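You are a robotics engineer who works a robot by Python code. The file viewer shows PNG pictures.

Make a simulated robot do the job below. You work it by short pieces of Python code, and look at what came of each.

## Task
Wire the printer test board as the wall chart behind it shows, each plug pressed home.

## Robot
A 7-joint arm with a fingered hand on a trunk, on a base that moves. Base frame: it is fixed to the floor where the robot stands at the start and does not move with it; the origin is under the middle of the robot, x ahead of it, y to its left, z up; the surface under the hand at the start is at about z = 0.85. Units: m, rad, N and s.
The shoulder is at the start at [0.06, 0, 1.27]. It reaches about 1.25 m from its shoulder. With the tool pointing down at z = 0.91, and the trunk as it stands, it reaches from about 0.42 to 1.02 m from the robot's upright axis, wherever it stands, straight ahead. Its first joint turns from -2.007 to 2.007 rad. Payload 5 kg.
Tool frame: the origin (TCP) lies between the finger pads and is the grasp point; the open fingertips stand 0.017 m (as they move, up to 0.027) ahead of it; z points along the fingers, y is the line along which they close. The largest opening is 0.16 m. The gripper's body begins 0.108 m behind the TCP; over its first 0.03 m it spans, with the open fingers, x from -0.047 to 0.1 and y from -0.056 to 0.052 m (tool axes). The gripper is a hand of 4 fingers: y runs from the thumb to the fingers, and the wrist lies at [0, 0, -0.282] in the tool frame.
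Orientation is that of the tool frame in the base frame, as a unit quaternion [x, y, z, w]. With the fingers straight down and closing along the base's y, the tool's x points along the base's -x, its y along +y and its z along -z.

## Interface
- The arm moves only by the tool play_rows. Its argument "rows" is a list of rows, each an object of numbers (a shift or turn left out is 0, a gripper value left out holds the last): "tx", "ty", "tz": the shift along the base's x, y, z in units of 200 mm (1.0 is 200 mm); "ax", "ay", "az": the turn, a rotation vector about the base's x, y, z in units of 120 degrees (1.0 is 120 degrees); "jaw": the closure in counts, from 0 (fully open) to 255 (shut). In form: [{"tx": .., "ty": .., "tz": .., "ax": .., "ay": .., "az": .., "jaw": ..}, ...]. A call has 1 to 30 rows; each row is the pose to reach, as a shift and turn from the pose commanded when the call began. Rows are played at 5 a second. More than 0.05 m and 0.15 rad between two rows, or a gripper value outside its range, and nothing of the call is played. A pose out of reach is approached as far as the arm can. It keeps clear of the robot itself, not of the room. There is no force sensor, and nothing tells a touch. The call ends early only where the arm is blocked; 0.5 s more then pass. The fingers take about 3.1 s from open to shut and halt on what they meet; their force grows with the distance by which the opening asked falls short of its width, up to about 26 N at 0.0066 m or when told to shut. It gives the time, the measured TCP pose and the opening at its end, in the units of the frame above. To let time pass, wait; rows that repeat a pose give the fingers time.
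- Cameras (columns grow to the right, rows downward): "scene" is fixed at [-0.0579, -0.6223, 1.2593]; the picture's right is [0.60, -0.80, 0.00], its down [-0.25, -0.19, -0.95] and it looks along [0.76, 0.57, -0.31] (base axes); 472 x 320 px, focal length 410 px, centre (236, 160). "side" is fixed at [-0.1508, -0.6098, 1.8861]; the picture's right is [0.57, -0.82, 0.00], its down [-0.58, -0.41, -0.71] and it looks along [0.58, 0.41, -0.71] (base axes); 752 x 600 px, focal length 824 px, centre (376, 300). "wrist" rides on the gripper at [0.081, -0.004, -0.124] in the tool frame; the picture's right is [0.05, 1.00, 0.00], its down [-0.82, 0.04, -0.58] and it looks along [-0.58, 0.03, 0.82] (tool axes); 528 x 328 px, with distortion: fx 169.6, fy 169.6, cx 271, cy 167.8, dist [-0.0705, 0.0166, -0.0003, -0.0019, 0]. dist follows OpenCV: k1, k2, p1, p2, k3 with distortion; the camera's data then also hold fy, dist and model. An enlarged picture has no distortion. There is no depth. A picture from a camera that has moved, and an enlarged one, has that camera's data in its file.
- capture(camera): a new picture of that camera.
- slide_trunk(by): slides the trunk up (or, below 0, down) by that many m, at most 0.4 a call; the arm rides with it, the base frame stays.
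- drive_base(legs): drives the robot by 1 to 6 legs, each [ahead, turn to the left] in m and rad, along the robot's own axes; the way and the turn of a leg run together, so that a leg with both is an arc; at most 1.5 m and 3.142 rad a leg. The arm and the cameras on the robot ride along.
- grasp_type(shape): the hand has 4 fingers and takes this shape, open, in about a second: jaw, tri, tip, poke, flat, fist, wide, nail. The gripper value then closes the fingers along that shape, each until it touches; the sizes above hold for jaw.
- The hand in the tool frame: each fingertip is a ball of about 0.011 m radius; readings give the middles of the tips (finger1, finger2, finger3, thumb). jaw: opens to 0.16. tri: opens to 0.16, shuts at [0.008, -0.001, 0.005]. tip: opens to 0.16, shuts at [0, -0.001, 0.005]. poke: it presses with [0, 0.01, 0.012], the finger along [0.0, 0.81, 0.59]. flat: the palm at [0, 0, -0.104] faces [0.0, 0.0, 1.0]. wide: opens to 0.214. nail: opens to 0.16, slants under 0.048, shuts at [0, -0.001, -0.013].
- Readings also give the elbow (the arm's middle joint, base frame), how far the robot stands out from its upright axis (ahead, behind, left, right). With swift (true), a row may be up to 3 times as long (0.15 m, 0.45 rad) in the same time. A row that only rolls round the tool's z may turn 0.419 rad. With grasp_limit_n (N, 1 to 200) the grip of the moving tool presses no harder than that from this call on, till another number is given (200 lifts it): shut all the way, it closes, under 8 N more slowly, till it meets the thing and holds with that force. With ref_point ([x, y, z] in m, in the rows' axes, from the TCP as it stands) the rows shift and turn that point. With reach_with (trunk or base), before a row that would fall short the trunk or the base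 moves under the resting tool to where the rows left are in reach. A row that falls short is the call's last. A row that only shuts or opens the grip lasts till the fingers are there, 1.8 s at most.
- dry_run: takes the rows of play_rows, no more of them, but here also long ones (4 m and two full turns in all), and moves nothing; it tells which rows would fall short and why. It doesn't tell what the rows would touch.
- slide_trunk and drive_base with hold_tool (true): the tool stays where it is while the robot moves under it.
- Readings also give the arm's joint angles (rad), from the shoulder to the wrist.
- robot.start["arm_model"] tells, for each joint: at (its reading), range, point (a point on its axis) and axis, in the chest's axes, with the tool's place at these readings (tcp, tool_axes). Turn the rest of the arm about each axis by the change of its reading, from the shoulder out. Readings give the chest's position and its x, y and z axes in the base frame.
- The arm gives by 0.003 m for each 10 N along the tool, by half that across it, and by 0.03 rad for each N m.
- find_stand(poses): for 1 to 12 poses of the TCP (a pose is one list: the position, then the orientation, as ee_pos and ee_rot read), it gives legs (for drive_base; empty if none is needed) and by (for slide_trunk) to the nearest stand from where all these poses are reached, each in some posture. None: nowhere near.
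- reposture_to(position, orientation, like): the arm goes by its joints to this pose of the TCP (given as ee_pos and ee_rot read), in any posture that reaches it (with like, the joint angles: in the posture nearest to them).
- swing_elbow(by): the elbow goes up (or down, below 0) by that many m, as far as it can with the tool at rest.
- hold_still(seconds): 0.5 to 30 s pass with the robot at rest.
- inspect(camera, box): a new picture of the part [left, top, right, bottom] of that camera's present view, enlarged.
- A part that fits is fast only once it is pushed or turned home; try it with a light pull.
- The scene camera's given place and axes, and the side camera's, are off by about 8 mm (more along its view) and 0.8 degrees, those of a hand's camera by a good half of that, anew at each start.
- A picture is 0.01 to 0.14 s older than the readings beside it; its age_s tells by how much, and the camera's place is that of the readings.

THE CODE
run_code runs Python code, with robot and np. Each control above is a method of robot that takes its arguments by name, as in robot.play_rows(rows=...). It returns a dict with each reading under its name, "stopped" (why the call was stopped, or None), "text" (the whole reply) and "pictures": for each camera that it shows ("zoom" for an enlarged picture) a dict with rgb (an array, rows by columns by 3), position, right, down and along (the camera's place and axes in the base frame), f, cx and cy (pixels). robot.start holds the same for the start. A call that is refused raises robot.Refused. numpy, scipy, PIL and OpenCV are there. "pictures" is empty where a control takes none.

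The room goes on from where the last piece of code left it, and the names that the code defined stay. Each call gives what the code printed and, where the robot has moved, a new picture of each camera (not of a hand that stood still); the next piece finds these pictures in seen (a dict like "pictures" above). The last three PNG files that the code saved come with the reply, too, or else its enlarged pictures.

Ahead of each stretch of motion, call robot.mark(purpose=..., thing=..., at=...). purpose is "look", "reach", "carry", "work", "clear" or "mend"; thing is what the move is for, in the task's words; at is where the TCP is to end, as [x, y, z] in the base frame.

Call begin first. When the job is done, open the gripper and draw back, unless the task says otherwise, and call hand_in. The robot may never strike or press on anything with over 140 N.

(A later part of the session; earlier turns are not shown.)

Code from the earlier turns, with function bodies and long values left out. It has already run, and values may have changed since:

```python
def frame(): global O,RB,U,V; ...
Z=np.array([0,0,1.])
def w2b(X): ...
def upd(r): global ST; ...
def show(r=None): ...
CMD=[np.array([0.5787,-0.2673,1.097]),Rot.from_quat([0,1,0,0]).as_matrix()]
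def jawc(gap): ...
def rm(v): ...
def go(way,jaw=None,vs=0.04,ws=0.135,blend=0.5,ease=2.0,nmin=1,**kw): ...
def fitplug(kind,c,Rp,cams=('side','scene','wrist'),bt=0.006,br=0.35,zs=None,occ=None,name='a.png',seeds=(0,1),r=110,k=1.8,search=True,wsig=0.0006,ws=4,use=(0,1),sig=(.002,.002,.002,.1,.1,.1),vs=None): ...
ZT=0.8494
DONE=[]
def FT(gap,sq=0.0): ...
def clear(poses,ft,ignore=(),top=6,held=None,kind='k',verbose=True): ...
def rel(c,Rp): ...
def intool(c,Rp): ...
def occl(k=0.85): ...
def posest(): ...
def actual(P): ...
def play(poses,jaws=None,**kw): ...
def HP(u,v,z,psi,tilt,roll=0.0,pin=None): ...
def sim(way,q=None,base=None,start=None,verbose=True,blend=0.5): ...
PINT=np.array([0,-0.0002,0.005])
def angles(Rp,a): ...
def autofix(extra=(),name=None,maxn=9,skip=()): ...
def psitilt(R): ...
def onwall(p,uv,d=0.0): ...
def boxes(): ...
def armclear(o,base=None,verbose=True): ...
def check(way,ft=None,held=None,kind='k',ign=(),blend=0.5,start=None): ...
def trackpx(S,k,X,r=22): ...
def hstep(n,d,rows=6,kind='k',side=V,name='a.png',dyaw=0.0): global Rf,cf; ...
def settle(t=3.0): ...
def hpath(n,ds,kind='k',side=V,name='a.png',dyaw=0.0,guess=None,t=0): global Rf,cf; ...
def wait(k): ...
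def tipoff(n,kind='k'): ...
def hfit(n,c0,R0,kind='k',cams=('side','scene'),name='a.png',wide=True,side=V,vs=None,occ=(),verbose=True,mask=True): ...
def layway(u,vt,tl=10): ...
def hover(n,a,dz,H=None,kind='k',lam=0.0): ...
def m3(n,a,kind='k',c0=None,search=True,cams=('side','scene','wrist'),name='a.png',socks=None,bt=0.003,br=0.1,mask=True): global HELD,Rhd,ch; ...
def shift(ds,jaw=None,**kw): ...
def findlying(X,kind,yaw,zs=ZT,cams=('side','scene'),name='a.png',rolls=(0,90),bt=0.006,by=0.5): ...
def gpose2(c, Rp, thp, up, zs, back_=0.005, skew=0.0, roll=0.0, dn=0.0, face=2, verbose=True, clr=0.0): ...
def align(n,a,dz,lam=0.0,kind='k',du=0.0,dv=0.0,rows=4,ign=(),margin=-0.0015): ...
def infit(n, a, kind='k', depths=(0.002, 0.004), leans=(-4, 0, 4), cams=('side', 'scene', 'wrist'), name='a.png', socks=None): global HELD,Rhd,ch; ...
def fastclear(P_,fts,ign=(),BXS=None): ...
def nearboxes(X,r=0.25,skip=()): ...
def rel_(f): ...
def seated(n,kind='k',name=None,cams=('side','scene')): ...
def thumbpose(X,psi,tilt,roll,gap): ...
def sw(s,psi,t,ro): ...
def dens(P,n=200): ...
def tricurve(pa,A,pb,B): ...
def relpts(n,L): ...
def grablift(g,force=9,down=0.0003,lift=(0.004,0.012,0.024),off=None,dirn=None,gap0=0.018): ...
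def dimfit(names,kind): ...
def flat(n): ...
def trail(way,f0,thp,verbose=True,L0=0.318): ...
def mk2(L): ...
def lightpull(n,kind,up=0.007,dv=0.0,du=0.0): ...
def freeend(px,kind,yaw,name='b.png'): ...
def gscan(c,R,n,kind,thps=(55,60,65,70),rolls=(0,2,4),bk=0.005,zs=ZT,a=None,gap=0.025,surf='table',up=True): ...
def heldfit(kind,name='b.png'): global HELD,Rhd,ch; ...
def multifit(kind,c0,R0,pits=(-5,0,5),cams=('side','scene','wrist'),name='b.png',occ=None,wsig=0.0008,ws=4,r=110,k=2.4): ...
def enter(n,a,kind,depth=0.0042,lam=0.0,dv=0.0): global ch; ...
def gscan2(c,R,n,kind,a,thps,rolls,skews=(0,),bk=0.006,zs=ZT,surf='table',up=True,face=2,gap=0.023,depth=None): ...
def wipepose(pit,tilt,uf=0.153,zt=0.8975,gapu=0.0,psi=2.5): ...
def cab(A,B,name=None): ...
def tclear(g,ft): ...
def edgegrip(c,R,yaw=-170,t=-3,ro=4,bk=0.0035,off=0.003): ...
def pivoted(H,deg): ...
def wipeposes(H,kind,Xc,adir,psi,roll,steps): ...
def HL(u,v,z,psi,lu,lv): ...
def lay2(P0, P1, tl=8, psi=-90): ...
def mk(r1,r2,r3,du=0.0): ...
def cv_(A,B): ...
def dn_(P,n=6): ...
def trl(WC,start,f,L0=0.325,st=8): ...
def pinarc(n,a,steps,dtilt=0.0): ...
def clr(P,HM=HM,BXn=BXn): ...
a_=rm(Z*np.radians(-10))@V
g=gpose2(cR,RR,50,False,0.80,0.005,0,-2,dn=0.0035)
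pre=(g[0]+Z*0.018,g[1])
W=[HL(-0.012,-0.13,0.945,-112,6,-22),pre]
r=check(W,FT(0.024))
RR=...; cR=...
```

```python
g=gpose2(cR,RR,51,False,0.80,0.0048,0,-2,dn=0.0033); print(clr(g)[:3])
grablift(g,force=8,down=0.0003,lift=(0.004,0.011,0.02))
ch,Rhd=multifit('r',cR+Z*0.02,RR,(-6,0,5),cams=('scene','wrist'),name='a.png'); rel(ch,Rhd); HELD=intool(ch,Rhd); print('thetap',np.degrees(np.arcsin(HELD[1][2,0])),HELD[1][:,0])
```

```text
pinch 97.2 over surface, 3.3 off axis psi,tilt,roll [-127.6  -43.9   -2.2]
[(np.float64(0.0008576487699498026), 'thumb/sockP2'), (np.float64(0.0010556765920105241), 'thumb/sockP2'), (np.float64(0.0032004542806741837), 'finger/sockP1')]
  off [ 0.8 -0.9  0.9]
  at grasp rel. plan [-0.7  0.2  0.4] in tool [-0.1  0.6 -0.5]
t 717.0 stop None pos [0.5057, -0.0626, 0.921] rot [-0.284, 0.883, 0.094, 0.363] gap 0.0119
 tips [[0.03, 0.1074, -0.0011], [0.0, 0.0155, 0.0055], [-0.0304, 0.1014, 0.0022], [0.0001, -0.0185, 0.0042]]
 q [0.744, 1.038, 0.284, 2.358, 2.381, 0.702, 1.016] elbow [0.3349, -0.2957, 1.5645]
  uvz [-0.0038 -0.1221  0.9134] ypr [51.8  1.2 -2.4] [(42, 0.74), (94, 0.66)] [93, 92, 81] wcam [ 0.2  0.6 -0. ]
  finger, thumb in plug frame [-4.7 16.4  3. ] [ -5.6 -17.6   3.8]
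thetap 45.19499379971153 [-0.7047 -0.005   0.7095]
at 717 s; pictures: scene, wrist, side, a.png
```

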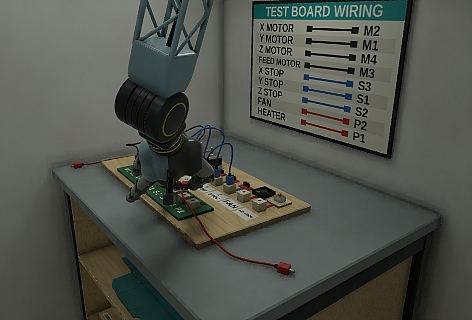

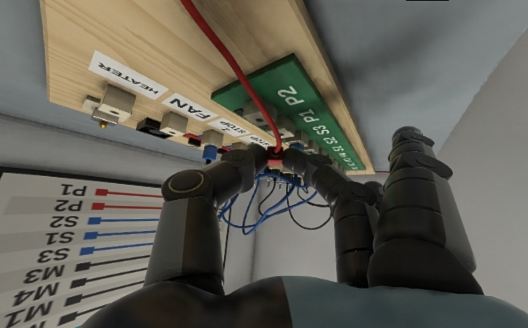

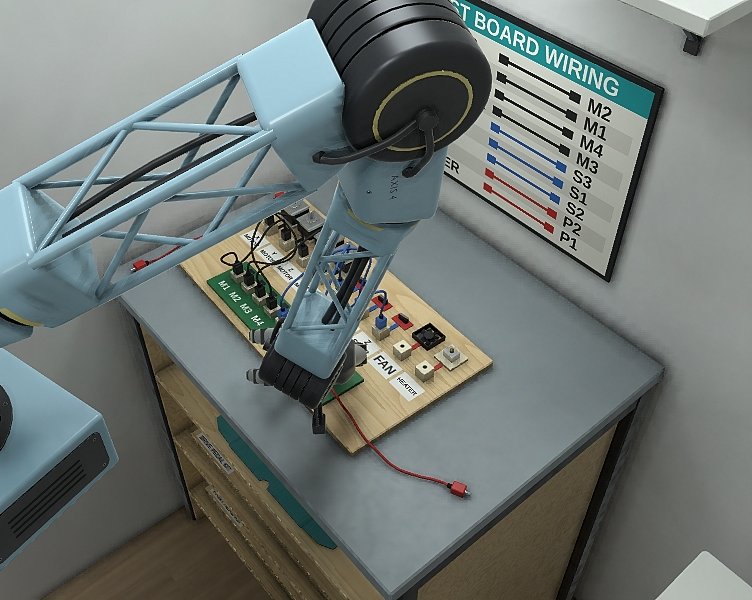

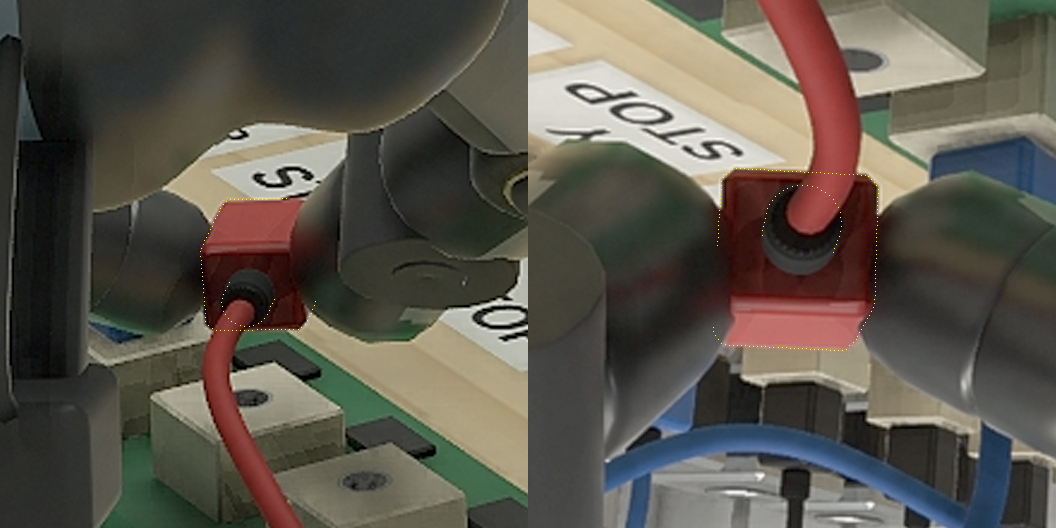

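```python
aR=rm(Z*np.radians(-6))@V; Ph=hover('P1',aR,0.0045,HELD,'r',lam=11); Ph=(Ph[0]-np.array([0,0,0.0003]),Ph[1]); print(np.round(psitilt(Ph[1]),1))
W=[HL(-0.008,-0.128,0.938,-112,6,-22),HL(-0.004,-0.122,0.935,-102,2,10),Ph]; r=check(W,held=HELD,kind='r'); print(r); o=sim(W,verbose=False); assert r[2] and r[0]>0.002 and o[-1,5]<-0.5
robot.mark(purpose='carry',thing='red plug to P1',at=Ph[0].tolist())
go(W,None,vs=0.03,ws=0.115); show(); m3('P1',aR,'r',br=0.2)
```

```text
[-96.   33.8   0.3]
  clearance mm: HELD/sockP1 3.9@52, fingernail/sockP1 16.3@52, thumbnail/sockP2 17.4@0, HELD/pcb 18.7@52, thumbnail/sockP1 18.7@52, thumb/sockP1 19.5@52 of 53
  cables: ['B2 thumbmid -3@52', 'B3 thumbprox 7@52']
  sim end [ 0.23  1.07  0.49  1.9   1.98 -1.07  1.53] err 0.0000 margin j4 0.23 maxstep 0.18 elbow Vt -0.29..0.03
  arm clearance mm: elbow/shelf 143@22, wristj/stubM4 169@22, wristj/stubM3 170@22 of 23
  dry 12 rows: every row is in reach
(0.0039, 0.1428, True)
t 720.6 stop None pos [0.5215, -0.0457, 0.9217] rot [-0.528, 0.798, -0.159, -0.244] gap 0.0119
 tips [[0.0297, 0.0958, 0.0039], [0.0, 0.0155, 0.0055], [-0.0305, 0.0948, 0.0048], [0.0001, -0.0185, 0.0042]]
 q [0.234, 1.072, 0.492, 1.899, 1.974, -1.07, 1.524] elbow [0.444, -0.0865, 1.5581]
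  wrist fix [-0.53 -0.29  0.42] [-0.03 -0.02 -0.01] {'FAN': 0.02, 'HEAT': 0.02}
scores [np.float64(0.499)]
uvz [-0.0006 -0.112   0.9109] yaw(board),pitch,roll [84.2 77.7 -0.5] low 0.8901 wcam [-0.  0. -0.] sd [0.09 0.08 0.12] [0.5 0.3 0.3] [(72, 0.76), (61, 0.82), (146, 0.58)] 12s
  tip - slot (u,v,z) mm [-0.19  0.25  4.78] side tilt -0.1 twist -0.7 lean 12.3 hand tilt 33.8
  finger, thumb in plug frame [-4.2 16.4  3.8] [ -5.2 -17.6   4.4]
at 721 s; pictures: scene, wrist, side, a.png
```

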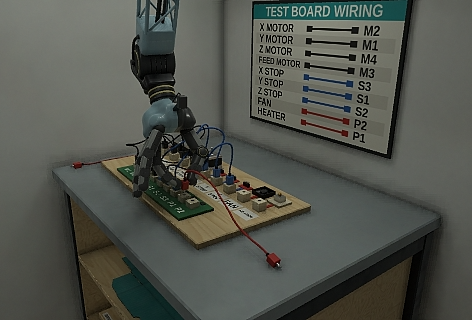

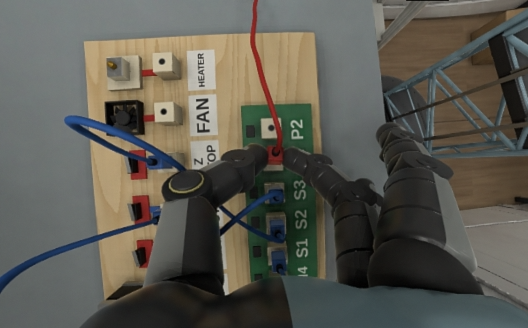

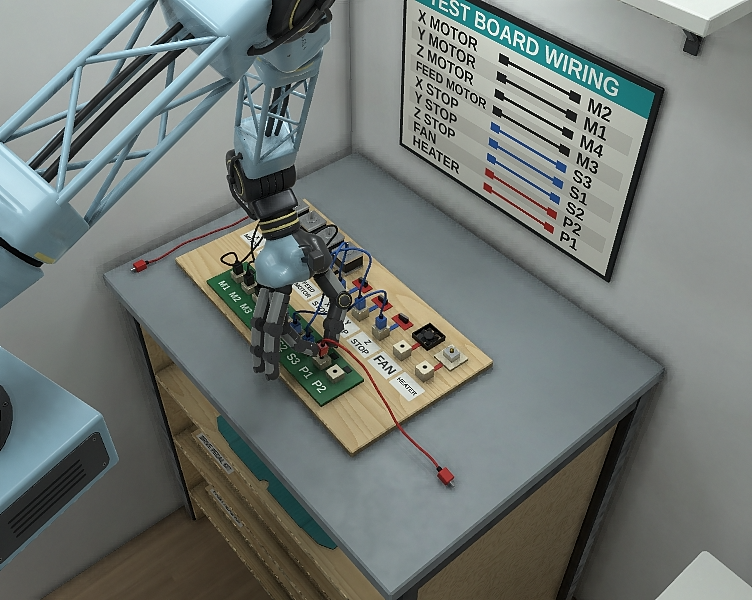

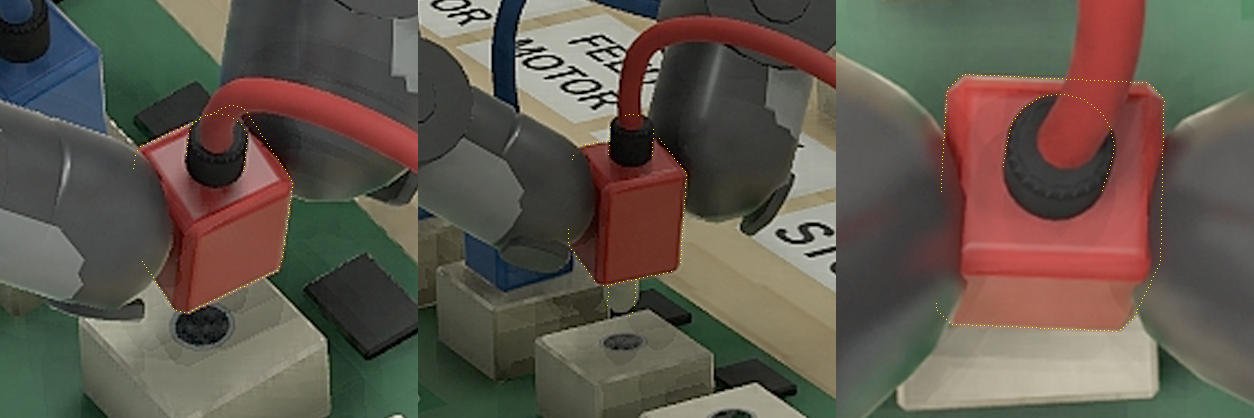

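```python
l0=angles(Rhd,aR)[2]
ps=pinarc('P1',aR,[(l0,-3.6,0.0),(l0,-1.5,0),(l0,1.0,0),(l0,3.2,0.1),(l0-2,4.3,0.4),(l0-6,4.8,0.6),(l0-10,5.1,0.6),(0,5.3,0.5)])
assert clear([actual(p) for p in ps],np.array(ST['fingertips']),top=3)>0
robot.mark(purpose='carry',thing='red plug into P1',at=ps[-1][0].tolist())
play(ps); show(); infit('P1',aR,'r',depths=(0.003,0.005),leans=(-2,2,6))
```

```text
clearance mm: fingernail/sockP1 6.8@7, thumb/sockP1 9.9@7, finger/sockP1 10.2@7 of 8
t 722.7 stop None pos [0.5229, -0.0415, 0.9101] rot [-0.522, 0.801, -0.16, -0.245] gap 0.0119
 tips [[0.0297, 0.0958, 0.0039], [0.0, 0.0155, 0.0055], [-0.0305, 0.0948, 0.0048], [0.0001, -0.0185, 0.0042]]
 q [0.222, 1.094, 0.485, 1.878, 1.979, -1.072, 1.536] elbow [0.4461, -0.0802, 1.5456]
  wrist fix [-0.43  0.59  0.09] [-0.08 -0.03 -0.02] {'FAN': 0.01, 'HEAT': 0.01}
  tip - slot (u,v,z) mm [ 0.21  0.01 -5.06] side tilt -0.6 twist 0.4 lean 2.9 hand tilt 33.8
   [(70, 0.74), (55, 0.91), (135, 0.61)] [184, 183, 122, 121, 121, 120]
  finger, thumb in plug frame [-3.8 16.4  3.9] [ -4.5 -17.6   4.6]
at 723 s; pictures: scene, wrist, side, a.png
```

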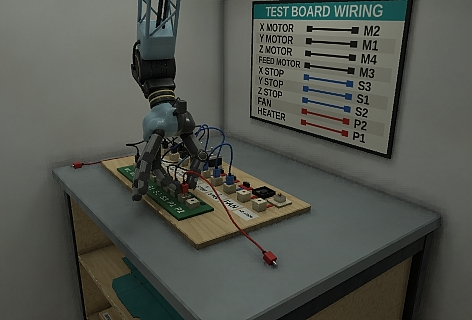

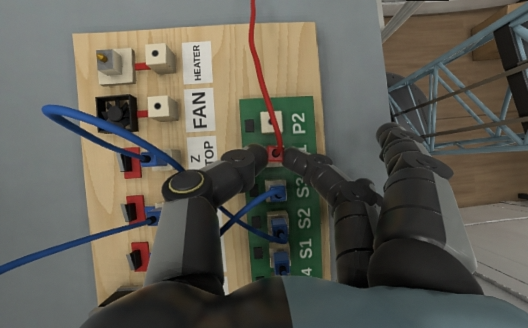

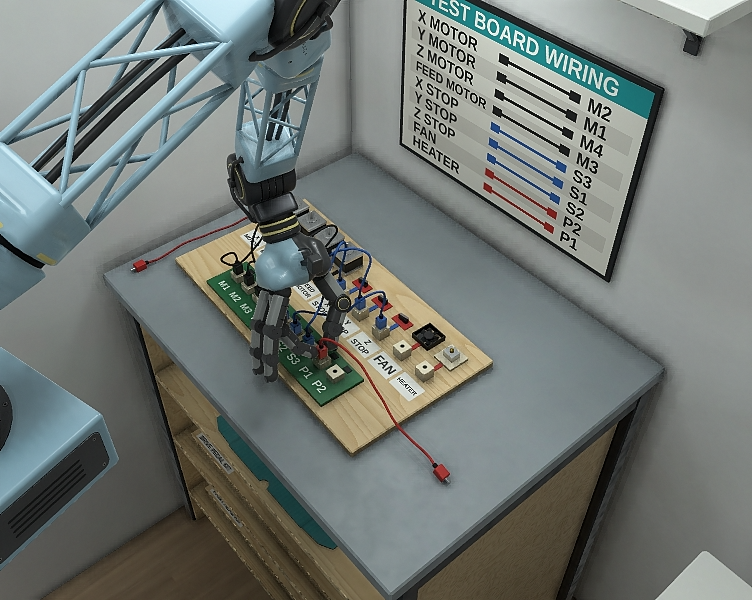

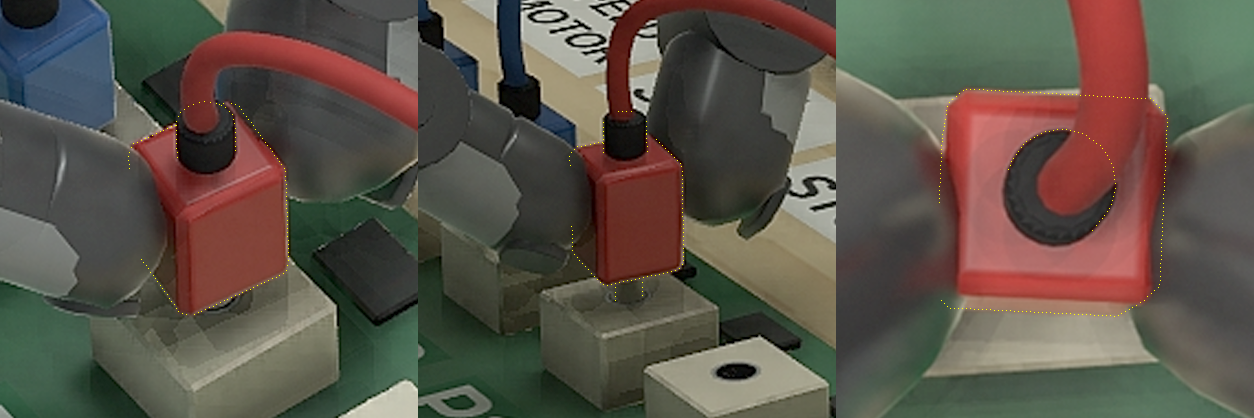

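```python
robot.mark(purpose='work',thing='press red plug into P1',at=(CMD[0]-Z*0.009).tolist())
shift([(0.1,0.4,-0.3),(0.2,0.9,-1.3),(0.3,1.0,-3.0),(0.3,0.9,-4.8),(0.3,0.8,-6.2),(0.3,0.8,-6.8)],255,grasp_limit_n=18); show()
infit('P1',aR,'r',depths=(0.006,0.008,0.0105),leans=(-2,2))
```

```text
t 724.3 stop None pos [0.5243, -0.0395, 0.9058] rot [-0.521, 0.802, -0.159, -0.245] gap 0.0116
 tips [[0.0296, 0.0951, 0.0039], [0.0001, 0.0144, 0.0064], [-0.0301, 0.0954, 0.0051], [0.0004, -0.0175, 0.0035]]
 q [0.216, 1.105, 0.482, 1.871, 1.976, -1.07, 1.541] elbow [0.4505, -0.0791, 1.5421]
  wrist fix [ 0.04  0.24 -0.22] [-0.01 -0.01  0.01] {'FAN': 0.01, 'HEAT': 0.01}
  tip - slot (u,v,z) mm [ 0.22 -0.17 -8.79] side tilt -1.9 twist -0.4 lean -1.5 hand tilt 33.8
   [(65, 0.83), (52, 0.98), (131, 0.6)] [183, 181, 180, 112, 110, 89]
  finger, thumb in plug frame [-2.7 15.   3.3] [ -4.2 -17.    4.2]
at 724 s; pictures: scene, wrist, side, a.png
```

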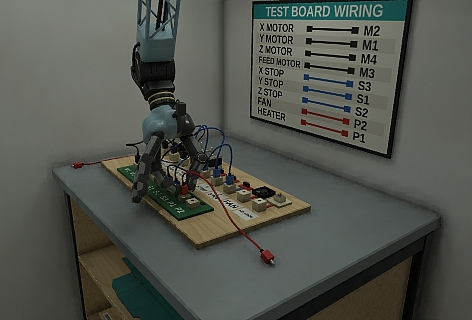

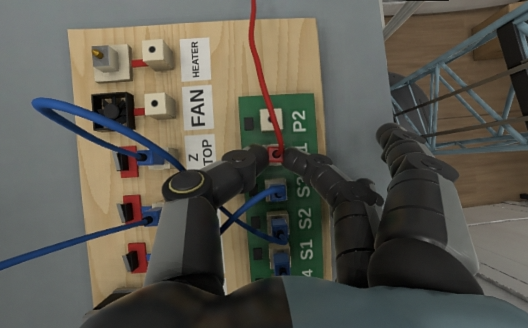

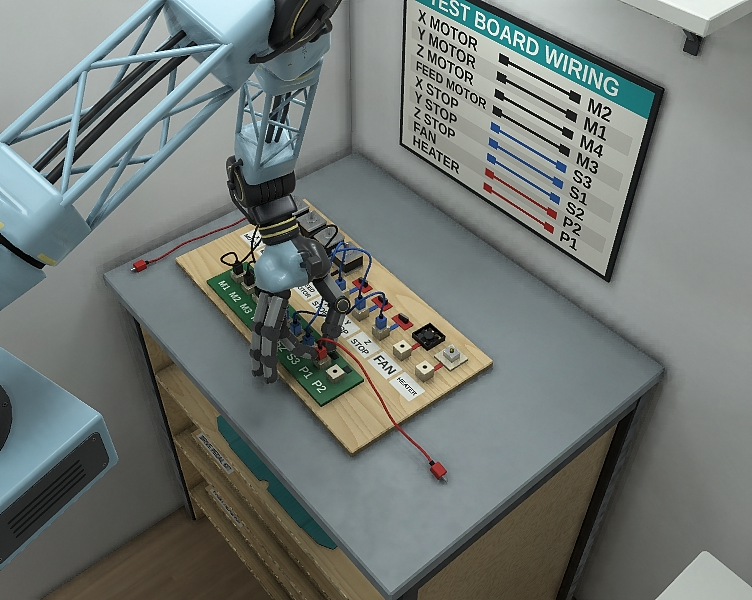

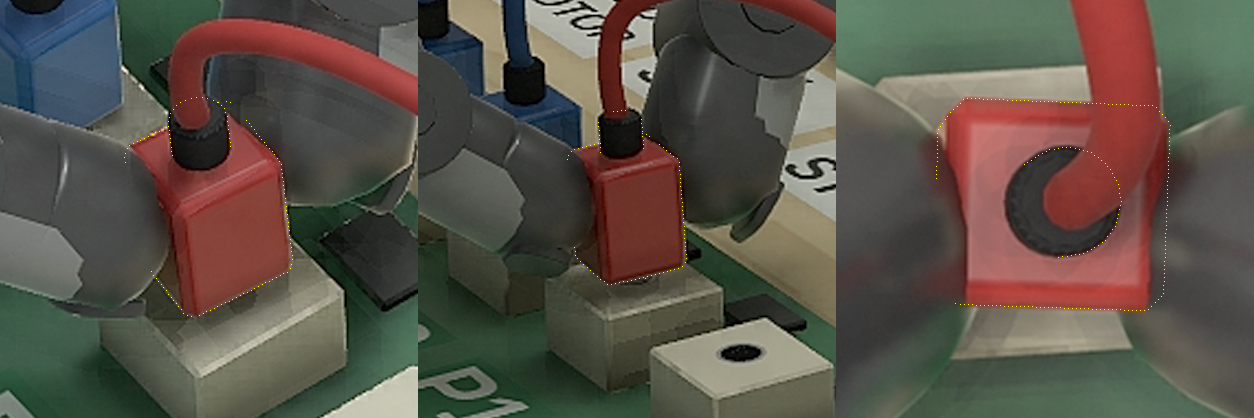

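```python
shift([(0.4,-0.4,-0.5),(0.8,-0.7,-1.7),(0.9,-0.8,-3.2),(0.9,-0.8,-4.4),(0.9,-0.8,-4.9)],255,grasp_limit_n=21); show()
infit('P1',aR,'r',depths=(0.009,0.011),leans=(-2,1))
```

```text
t 725.4 stop None pos [0.5242, -0.0404, 0.9026] rot [-0.521, 0.802, -0.158, -0.246] gap 0.0117
 tips [[0.0301, 0.0939, 0.0051], [0.0007, 0.0142, 0.0055], [-0.0301, 0.0954, 0.0051], [0.0004, -0.0175, 0.0035]]
 q [0.215, 1.11, 0.48, 1.866, 1.974, -1.07, 1.539] elbow [0.4503, -0.0815, 1.5362]
  wrist fix [-0.58 -0.19  0.04] [-0.02 -0.04 -0.01] {'FAN': 0.01, 'HEAT': 0.01}
  tip - slot (u,v,z) mm [  0.14   0.03 -11.35] side tilt -0.5 twist -0.4 lean -0.5 hand tilt 33.8
   [(63, 0.84), (50, 0.9), (130, 0.58)] [173, 170, 170, 129]
  finger, thumb in plug frame [-3.  14.7  3.3] [ -4.2 -17.    4.2]
at 726 s; pictures: scene, wrist, side, a.png
```

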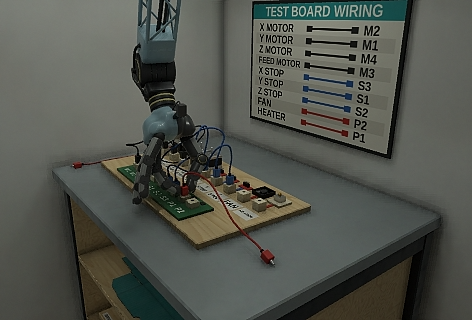

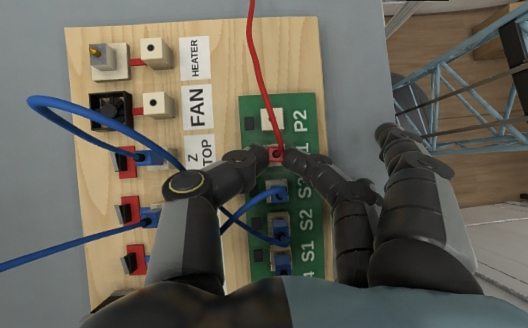

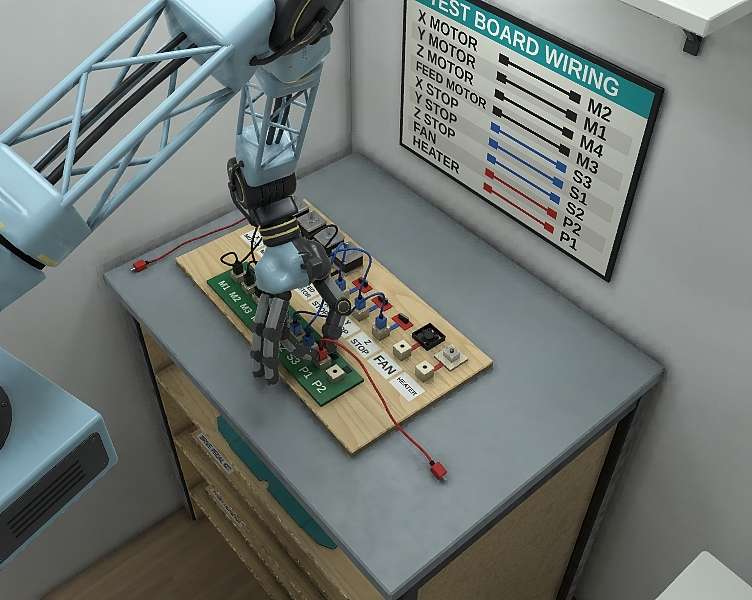

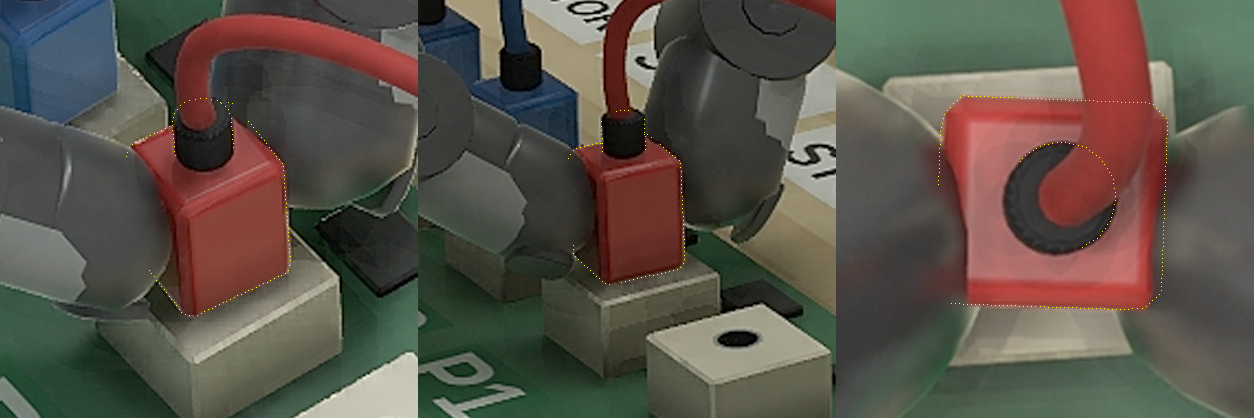

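```python
lightpull('P1','r',up=0.007,dv=0.0002,du=-0.0003); print(DONE)
cR,RR=freeend((438,469),'r',-85); print(w2b(cR).round(4)); print((RR.T@RB).round(2))
```

```text
t 726.9 stop None pos [0.525, -0.0402, 0.9066] rot [-0.522, 0.802, -0.158, -0.245] gap 0.0115
 tips [[0.0297, 0.1067, -0.0008], [-0.0004, 0.0159, 0.0065], [-0.03, 0.106, -0.0005], [-0.0002, -0.0194, 0.0041]]
 q [0.218, 1.105, 0.482, 1.871, 1.976, -1.066, 1.538] elbow [0.4484, -0.0806, 1.5384]
  P1   proud -0.2 mm, foot off [ 0. -0.], top leans u -0.3 v -0.2 deg [(64, 0.86), (53, 0.94)]
['M2', 'XM', 'M1', 'YM', 'M4', 'M3', 'FM', 'S1', 'YS', 'ZM', 'S2', 'ZS', 'S3', 'XS', 'P1']
uvz [ 0.0201 -0.3687  0.859 ] yaw(board),pitch,roll [-86.9  19.4   1.8] low 0.8493 wcam [0. 0. 0.] sd [0.15 0.1  0.19] [1.2 0.8 0.5] [(140, 0.71), (102, 0.81)] 2s
  roll0 0 0.587
uvz [ 0.0203 -0.3687  0.8588] yaw(board),pitch,roll [-86.5  19.7  87.3] low 0.8485 wcam [0. 0. 0.] sd [0.15 0.09 0.2 ] [1.2 0.5 0.7] [(140, 0.7), (101, 0.73)] 2s
  roll0 90 0.57
uvz [ 0.0202 -0.3687  0.859 ] yaw(board),pitch,roll [-86.9  19.3   2.1] low 0.8493 wcam [0. 0. 0.] sd [0.15 0.1  0.19] [1.2 0.8 0.5] [(139, 0.71), (102, 0.81)] 2s
[ 0.0202 -0.3687  0.859 ]
[[ 0.05 -0.94 -0.33]
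 [ 1.    0.04  0.03]
 [-0.02 -0.33  0.94]]
at 727 s; pictures: scene, wrist, side, a.png, b.png
```

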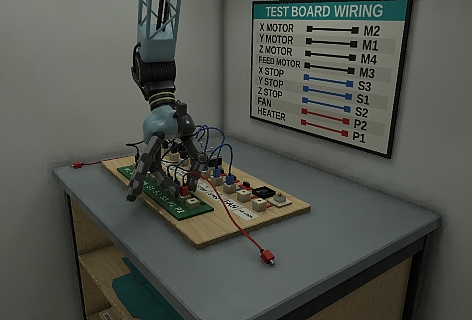

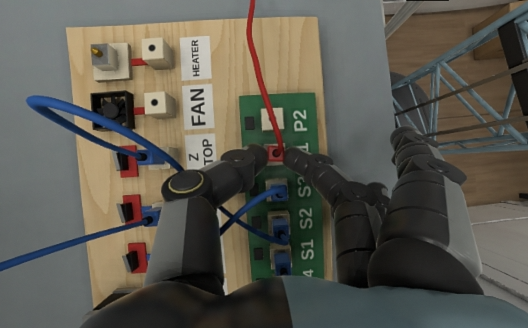

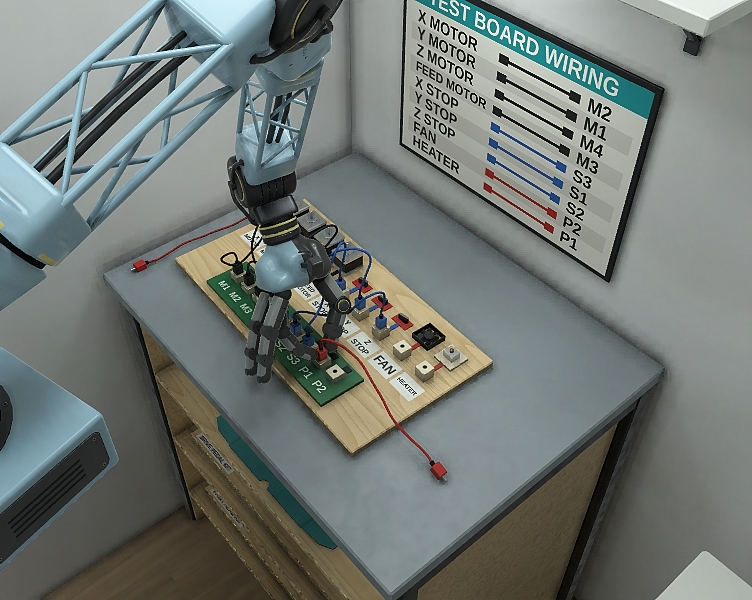

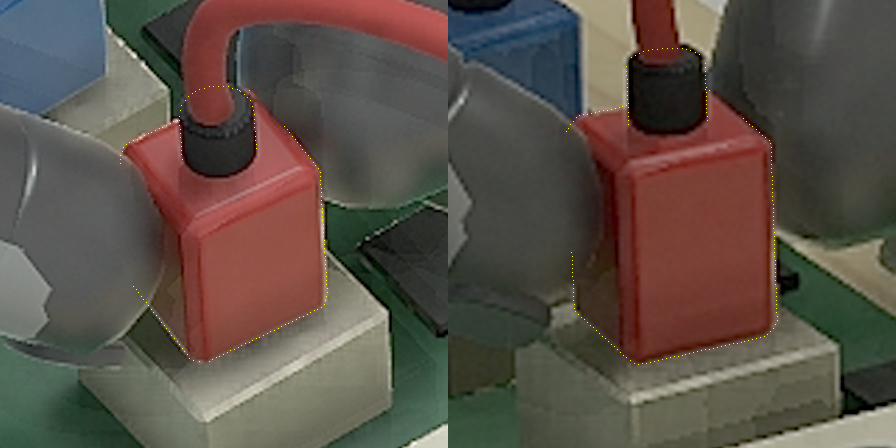

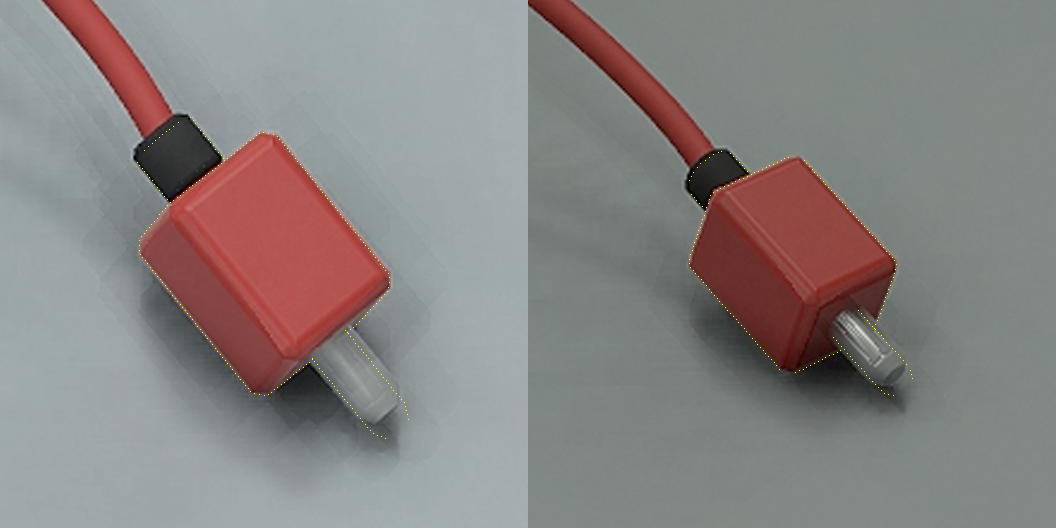

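```python
aH=rm(Z*np.radians(-135))@V
gscan2(cR,RR,'HEAT','r',aH,(55,60,65,70),(0,2),up=True,bk=0.005,gap=0.024)
g=gpose2(cR,RR,62,True,ZT,0.005,0,0.5); pre=(g[0]+Z*0.02,g[1])
p0,R0=CMD[0].copy(),CMD[1].copy()
W=[(p0+Z*0.05-V*0.002,R0),HP(0.005,-0.2,0.98,-92,36,1,PINT),HP(0.019,-0.355,0.94,-87,42,2,PINT),pre]
r=check(W,FT(0.024)); print(r)
```

```text
55 0 0 off 5.2 [-88.  36.  -2.] ['idle/table -1.4', 'idlePIP/board 36.1', 'palm/sockHEAT 76.2'] | sock [-45. -35.   0.] fingernail/sockHEAT -0.0
55 0 2 off 4.3 [-88.  36.   0.] ['idle/table 2.1', 'idlePIP/board 37.3', 'palm/sockHEAT 72.7'] | sock [-43. -35.   1.] fingernail/sockHEAT 0.0
60 0 0 off 4.8 [-88.  41.  -2.] ['idle/table -4.8', 'idlePIP/board 29.6', 'palm/sockHEAT 67.2'] | sock [-45. -30.  -0.] fingernail/sockHEAT 0.4
60 0 2 off 3.9 [-88.  41.   0.] ['idle/table -1.4', 'idlePIP/board 30.7', 'palm/sockHEAT 63.8'] | sock [-43. -30.   1.] fingernail/sockHEAT 0.3
65 0 0 off 4.3 [-88.  46.  -2.] ['idle/table -8.3', 'idlePIP/board 23.4', 'palm/sockHEAT 58.6'] | sock [-45. -25.  -0.] fingernail/sockHEAT 0.9
65 0 2 off 3.5 [-88.  46.   0.] ['idle/table -4.8', 'idlePIP/board 24.4', 'palm/sockHEAT 55.4'] | sock [-43. -25.   1.] fingernail/sockHEAT 0.8
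70 0 0 off 3.7 [-88.  51.  -2.] ['idle/table -11.8', 'idlePIP/board 17.8', 'palm/sockHEAT 50.7'] | sock [-45. -20.   0.] fingernail/sockHEAT 1.4
70 0 2 off 3.1 [-88.  51.   0.] ['idle/table -8.1', 'idlePIP/board 18.7', 'palm/sockHEAT 47.8'] | sock [-43. -20.   1.] fingernail/sockHEAT 1.4
  pinch 15.4 over surface, 4.4 off axis psi,tilt,roll [-87.6  42.6  -1.5]
  clearance mm: finger/plugP1 4.0@0, thumb/plugP1 5.4@0, finger/stubP1 8.4@3, thumb/stubP1 9.6@3, fingernail/sockP1 12.4@0, finger/sockP1 12.8@0 of 59
  cables: ['B1 palm 5@0', 'B2 thumbmid -10@0', 'B3 thumbprox -2@0']
  sim end [ 0.43  1.09  0.24  2.02  1.53 -0.96  1.53] err 0.0000 margin j4 0.51 maxstep 0.06 elbow Vt -0.07..0.03
  arm clearance mm: elbow/shelf 144@17, wristj/stubZS 149@17, wristj/sockP2 151@17 of 18
  dry 9 rows: every row is in reach
(0.004, 0.1437, True)
at 727 s; pictures: scene, wrist, side
```

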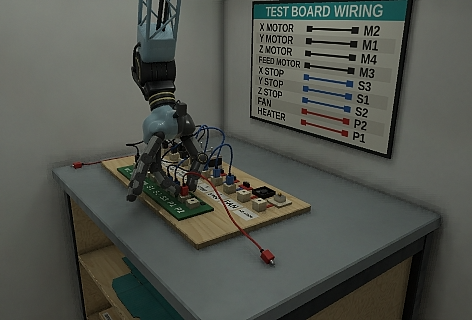

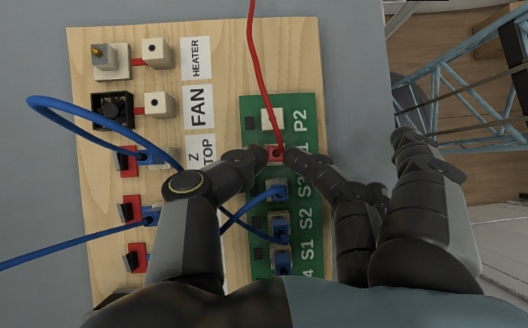

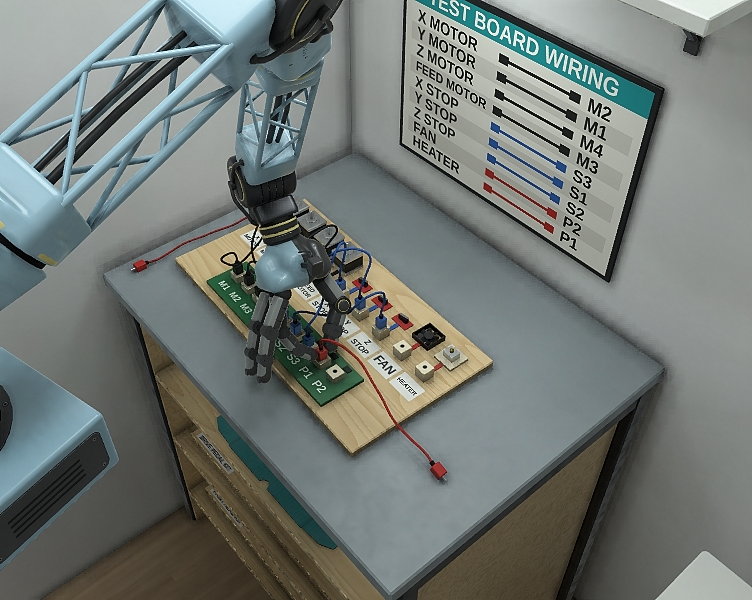

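```python
g=gpose2(cR,RR,60,True,ZT,0.0055,0,4.3); pre=(g[0]+Z*0.02,g[1]); clear([g],FT(0.024),ignore=[('finger','table'),('thumb','table')])
W=[(p0+Z*0.05-V*0.002,R0),HP(0.005,-0.2,0.98,-92,36,1,PINT),HP(0.019,-0.355,0.94,-87,40,2,PINT),pre]
robot.mark(purpose='clear',thing='P1 plug',at=W[0][0].tolist())
play([(p0,R0)],jawc(0.025))
robot.mark(purpose='reach',thing='red plug for HEATER',at=pre[0].tolist())
go(W,jawc(0.025),vs=0.035,ws=0.12); show()
autofix(maxn=4); cR,RR=fitplug('r',cR,RR,cams=('side','scene','wrist'),search=True,occ=occl(),name='a.png',sig=(.002,.002,.002,.1,.1,.1)); rel(cR,RR)
```

```text
pinch 15.7 over surface, 4.6 off axis psi,tilt,roll [-87.6  40.6   2.3]
  clearance mm: idle/table 4.4@0, idleDIP/table 16.3@0 of 1
t 731.1 stop None pos [0.4662, -0.2943, 0.8908] rot [-0.578, 0.738, -0.197, -0.287] gap 0.0245
 tips [[0.0299, 0.1227, -0.0119], [0.0003, 0.0228, 0.0072], [-0.0299, 0.125, -0.0154], [0.0009, -0.025, 0.0044]]
 q [0.454, 1.084, 0.262, 1.993, 1.611, -0.942, 1.403] elbow [0.4135, -0.1925, 1.5476]
  no socket for wrist fix
scores [np.float64(0.503), np.float64(0.503)]
uvz [ 0.0202 -0.3689  0.8591] yaw(board),pitch,roll [-85.4  18.5   0.2] low 0.8498 wcam [ 0.9  0.5 -0.1] sd [0.16 0.1  0.2 ] [0.8 0.7 0.4] [(111, 0.74), (93, 0.72), (84, 0.77)] 21s
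  finger, thumb in plug frame [-12.  -23.   23.9] [-11.8  24.9  24.3]
at 731 s; pictures: scene, wrist, side, a.png
```

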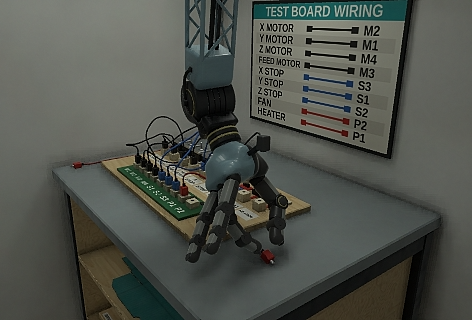

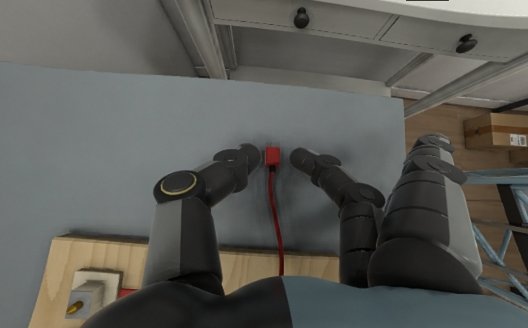

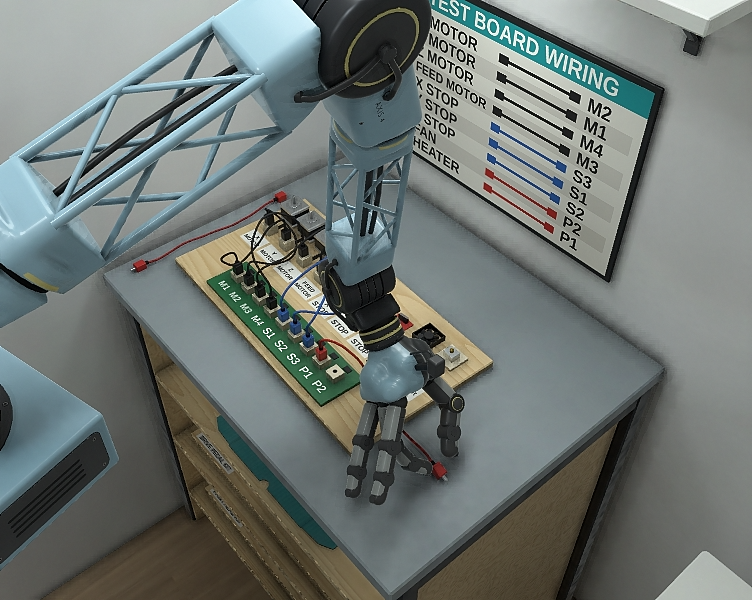

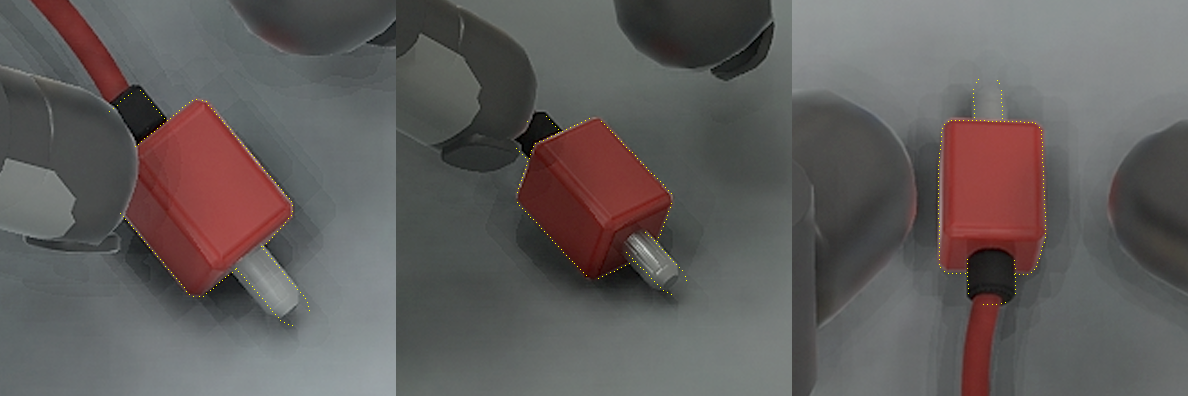

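```python
g=gpose2(cR,RR,59,True,ZT,0.0052,-1,2.2); clear([g],FT(0.024),ignore=[('finger','table'),('thumb','table')])
robot.mark(purpose='reach',thing='red plug for HEATER',at=g[0].tolist())
grablift(g,force=8,down=0.0008,lift=(0.006,0.018,0.032))
ch,Rhd=multifit('r',cR+Z*0.031,RR,(-10,-4,2),name='a.png'); rel(ch,Rhd); HELD=intool(ch,Rhd); print('thetap',np.degrees(np.arcsin(HELD[1][2,0])),HELD[1][:,0])
```

```text
pinch 15.6 over surface, 4.4 off axis psi,tilt,roll [-86.5  40.5   2. ]
  clearance mm: idle/table 3.6@0, idleDIP/table 15.7@0 of 1
  off [0.6 0.5 1.2]
  at grasp rel. plan [ 0.4 -0.  -0.2] in tool [-0.1 -0.4  0.1]
t 733.8 stop None pos [0.4648, -0.2951, 0.8999] rot [-0.583, 0.735, -0.203, -0.28] gap 0.0111
 tips [[0.0297, 0.1054, 0.0], [-0.0005, 0.0119, 0.0045], [-0.0296, 0.1015, 0.0007], [0.0, -0.0175, 0.0028]]
 q [0.452, 1.059, 0.255, 2.019, 1.587, -0.929, 1.415] elbow [0.4061, -0.1903, 1.5594]
  uvz [ 0.0213 -0.3683  0.89  ] ypr [-85.3  25.   -1.6] [(92, 0.54), (67, 0.63), (72, 0.69)] [141, 135, 138] wcam [ 0.2  0.8 -0.6]
  finger, thumb in plug frame [ -5.8 -13.4   3.5] [-6.3 16.   5. ]
thetap 65.33073114146629 [ 0.4163 -0.0296  0.9087]
at 734 s; pictures: scene, wrist, side, a.png
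```

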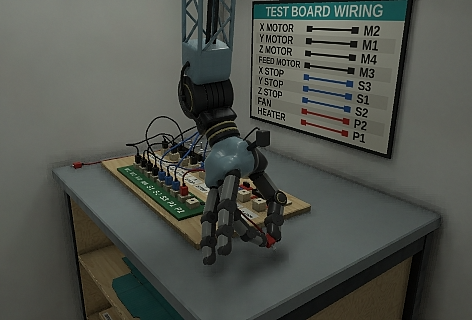

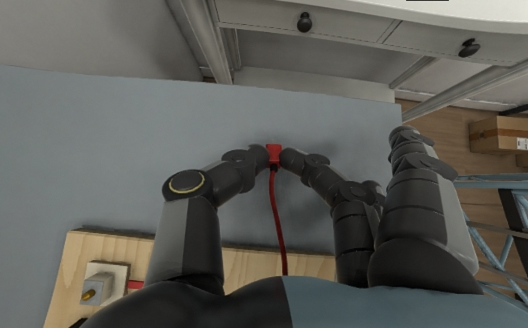

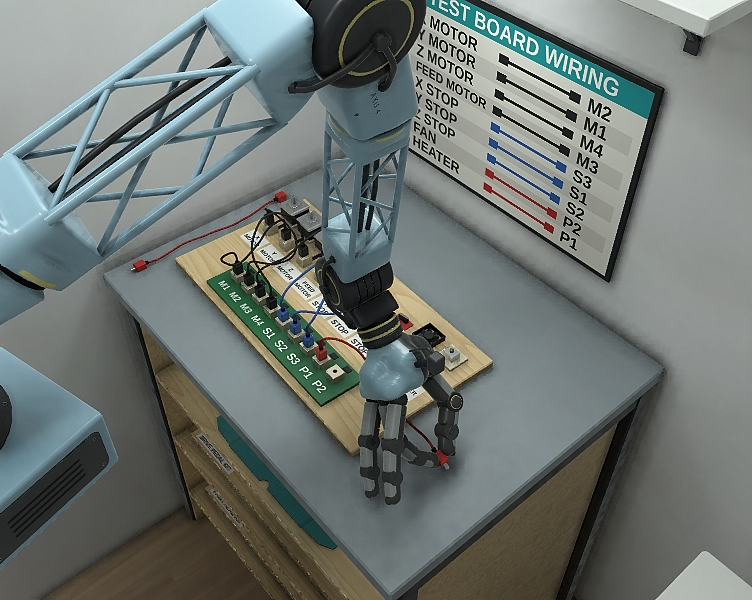

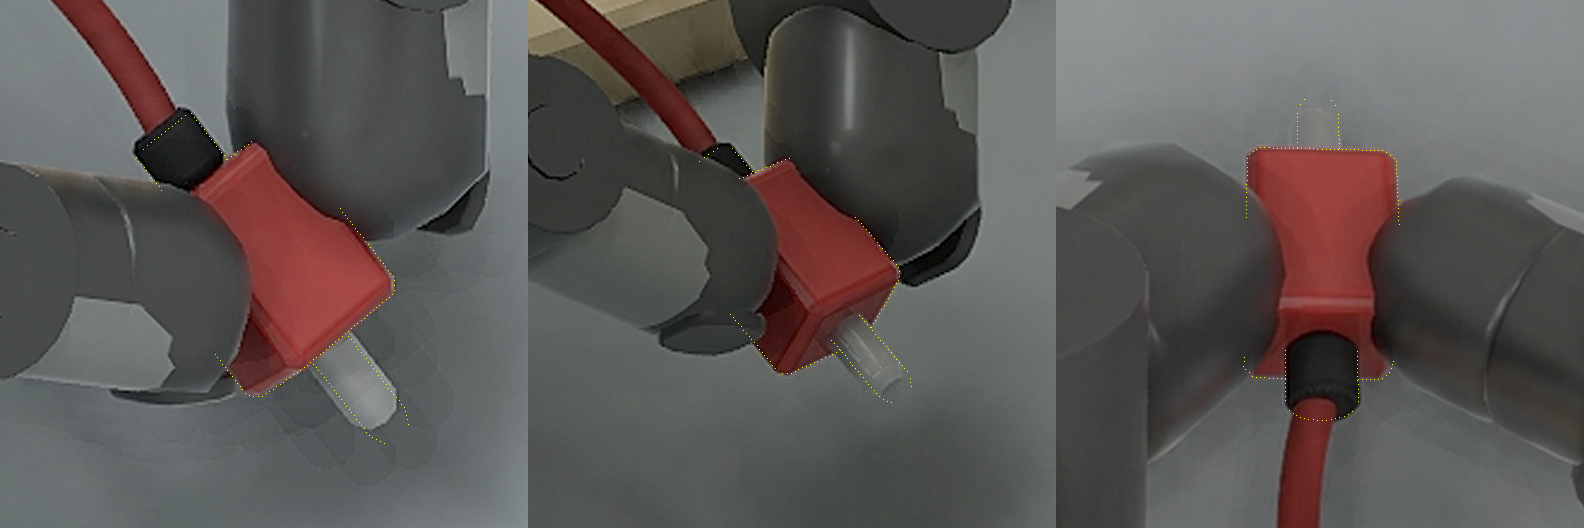

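```python
for psi in (-75,-60,-40,-20):
    aH=rm(Z*np.radians(psi-90))@V; Ph=hover('HEAT',aH,0.006,HELD,'r',lam=0); print('psi',psi,np.round(psitilt(Ph[1]),1))
    W=[HP(0.055,-0.33,0.935,-80,25,2,PINT),HP(0.105,-0.25,0.945,(psi*3-85)/4,-12,1,PINT),Ph]
    print(check(W,held=HELD,kind='r')); clear([hover('HEAT',aH,-0.011,HELD,'r')],FT(0.0095,1),top=4)
```

```text
psi -75 [-75.6 -24.6   1.7]
  clearance mm: HELD/sockHEAT 6.0@39, fingernail/sockHEAT 18.0@39, thumbnail/sockHEAT 20.0@39, thumb/sockHEAT 21.5@39, finger/sockHEAT 22.5@39, thumbnail/heater 25.2@39 of 40
  cables: []
  sim end [ 1.11  1.32  0.93  1.69  2.35 -0.83  0.11] err 0.0000 margin j5 0.51 maxstep 0.09 elbow Vt -0.35..-0.09
  arm clearance mm: fore/shelf 154@10, wristj/stubZS 179@0, wristj/bracketR 180@14 of 17
  dry 9 rows: every row is in reach
(0.006, 0.1537, True)
  clearance mm: fingernail/sockHEAT 3.1@0, thumb/sockHEAT 3.8@0, finger/sockHEAT 4.6@0, thumbnail/sockHEAT 8.0@0 of 1
psi -60 [-60.6 -24.6   1.7]
  clearance mm: HELD/sockHEAT 6.0@40, fingernail/sockHEAT 18.0@40, thumbnail/sockHEAT 19.6@40, thumb/sockHEAT 21.5@40, finger/sockHEAT 22.5@40, thumbnail/heater 25.8@40 of 41
  cables: []
  sim end [ 1.06  1.34  0.94  1.6   2.36 -0.97 -0.13] err 0.0000 margin j5 0.51 maxstep 0.10 elbow Vt -0.33..-0.09
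  arm clearance mm: fore/shelf 152@11, wristj/bracketR 165@16, wristj/stubZS 179@0 of 18
  dry 9 rows: every row is in reach
(0.006, 0.1518, True)
  clearance mm: fingernail/sockHEAT 0.8@0, thumb/sockHEAT 3.6@0, finger/sockHEAT 4.1@0, thumbnail/sockHEAT 7.6@0 of 1
psi -40 [-40.6 -24.6   1.7]
  clearance mm: HELD/sockHEAT 6.0@46, fingernail/sockHEAT 18.0@46, thumbnail/sockHEAT 18.4@46, thumb/sockHEAT 21.2@46, finger/sockHEAT 22.5@46, idle/table 26.8@0 of 47
  cables: []
  sim end [ 0.98  1.36  0.93  1.52  2.34 -1.12 -0.43] err 0.0000 margin j5 0.53 maxstep 0.11 elbow Vt -0.31..-0.09
  arm clearance mm: wristj/bracketR 147@18, fore/shelf 147@14, wristj/chart 167@19 of 20
  dry 11 rows: every row is in reach
(0.006, 0.1467, True)
  clearance mm: fingernail/sockHEAT 2.6@0, thumb/sockHEAT 3.1@0, finger/sockHEAT 4.5@0, thumbnail/sockHEAT 5.0@0 of 1
psi -20 [-20.6 -24.6   1.7]
  clearance mm: HELD/sockHEAT 6.0@53, fingernail/sockHEAT 18.1@53, thumbnail/sockHEAT 18.3@53, thumb/sockHEAT 21.1@53, finger/sockHEAT 22.6@53, idle/table 26.8@0 of 54
  cables: []
  sim end [ 0.9   1.36  0.91  1.46  2.29 -1.24 -0.7 ] err 0.0000 margin j4 0.53 maxstep 0.11 elbow Vt -0.29..-0.09
  arm clearance mm: fore/bracketR 139@22, fore/shelf 142@19, wristj/chart 145@22 of 23
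  dry 12 rows: every row is in reach
(0.006, 0.139, True)
  clearance mm: thumb/sockHEAT 3.1@0, fingernail/sockHEAT 4.5@0, thumbnail/sockHEAT 5.0@0, finger/sockHEAT 5.1@0 of 1
at 734 s; pictures: scene, wrist, side
```

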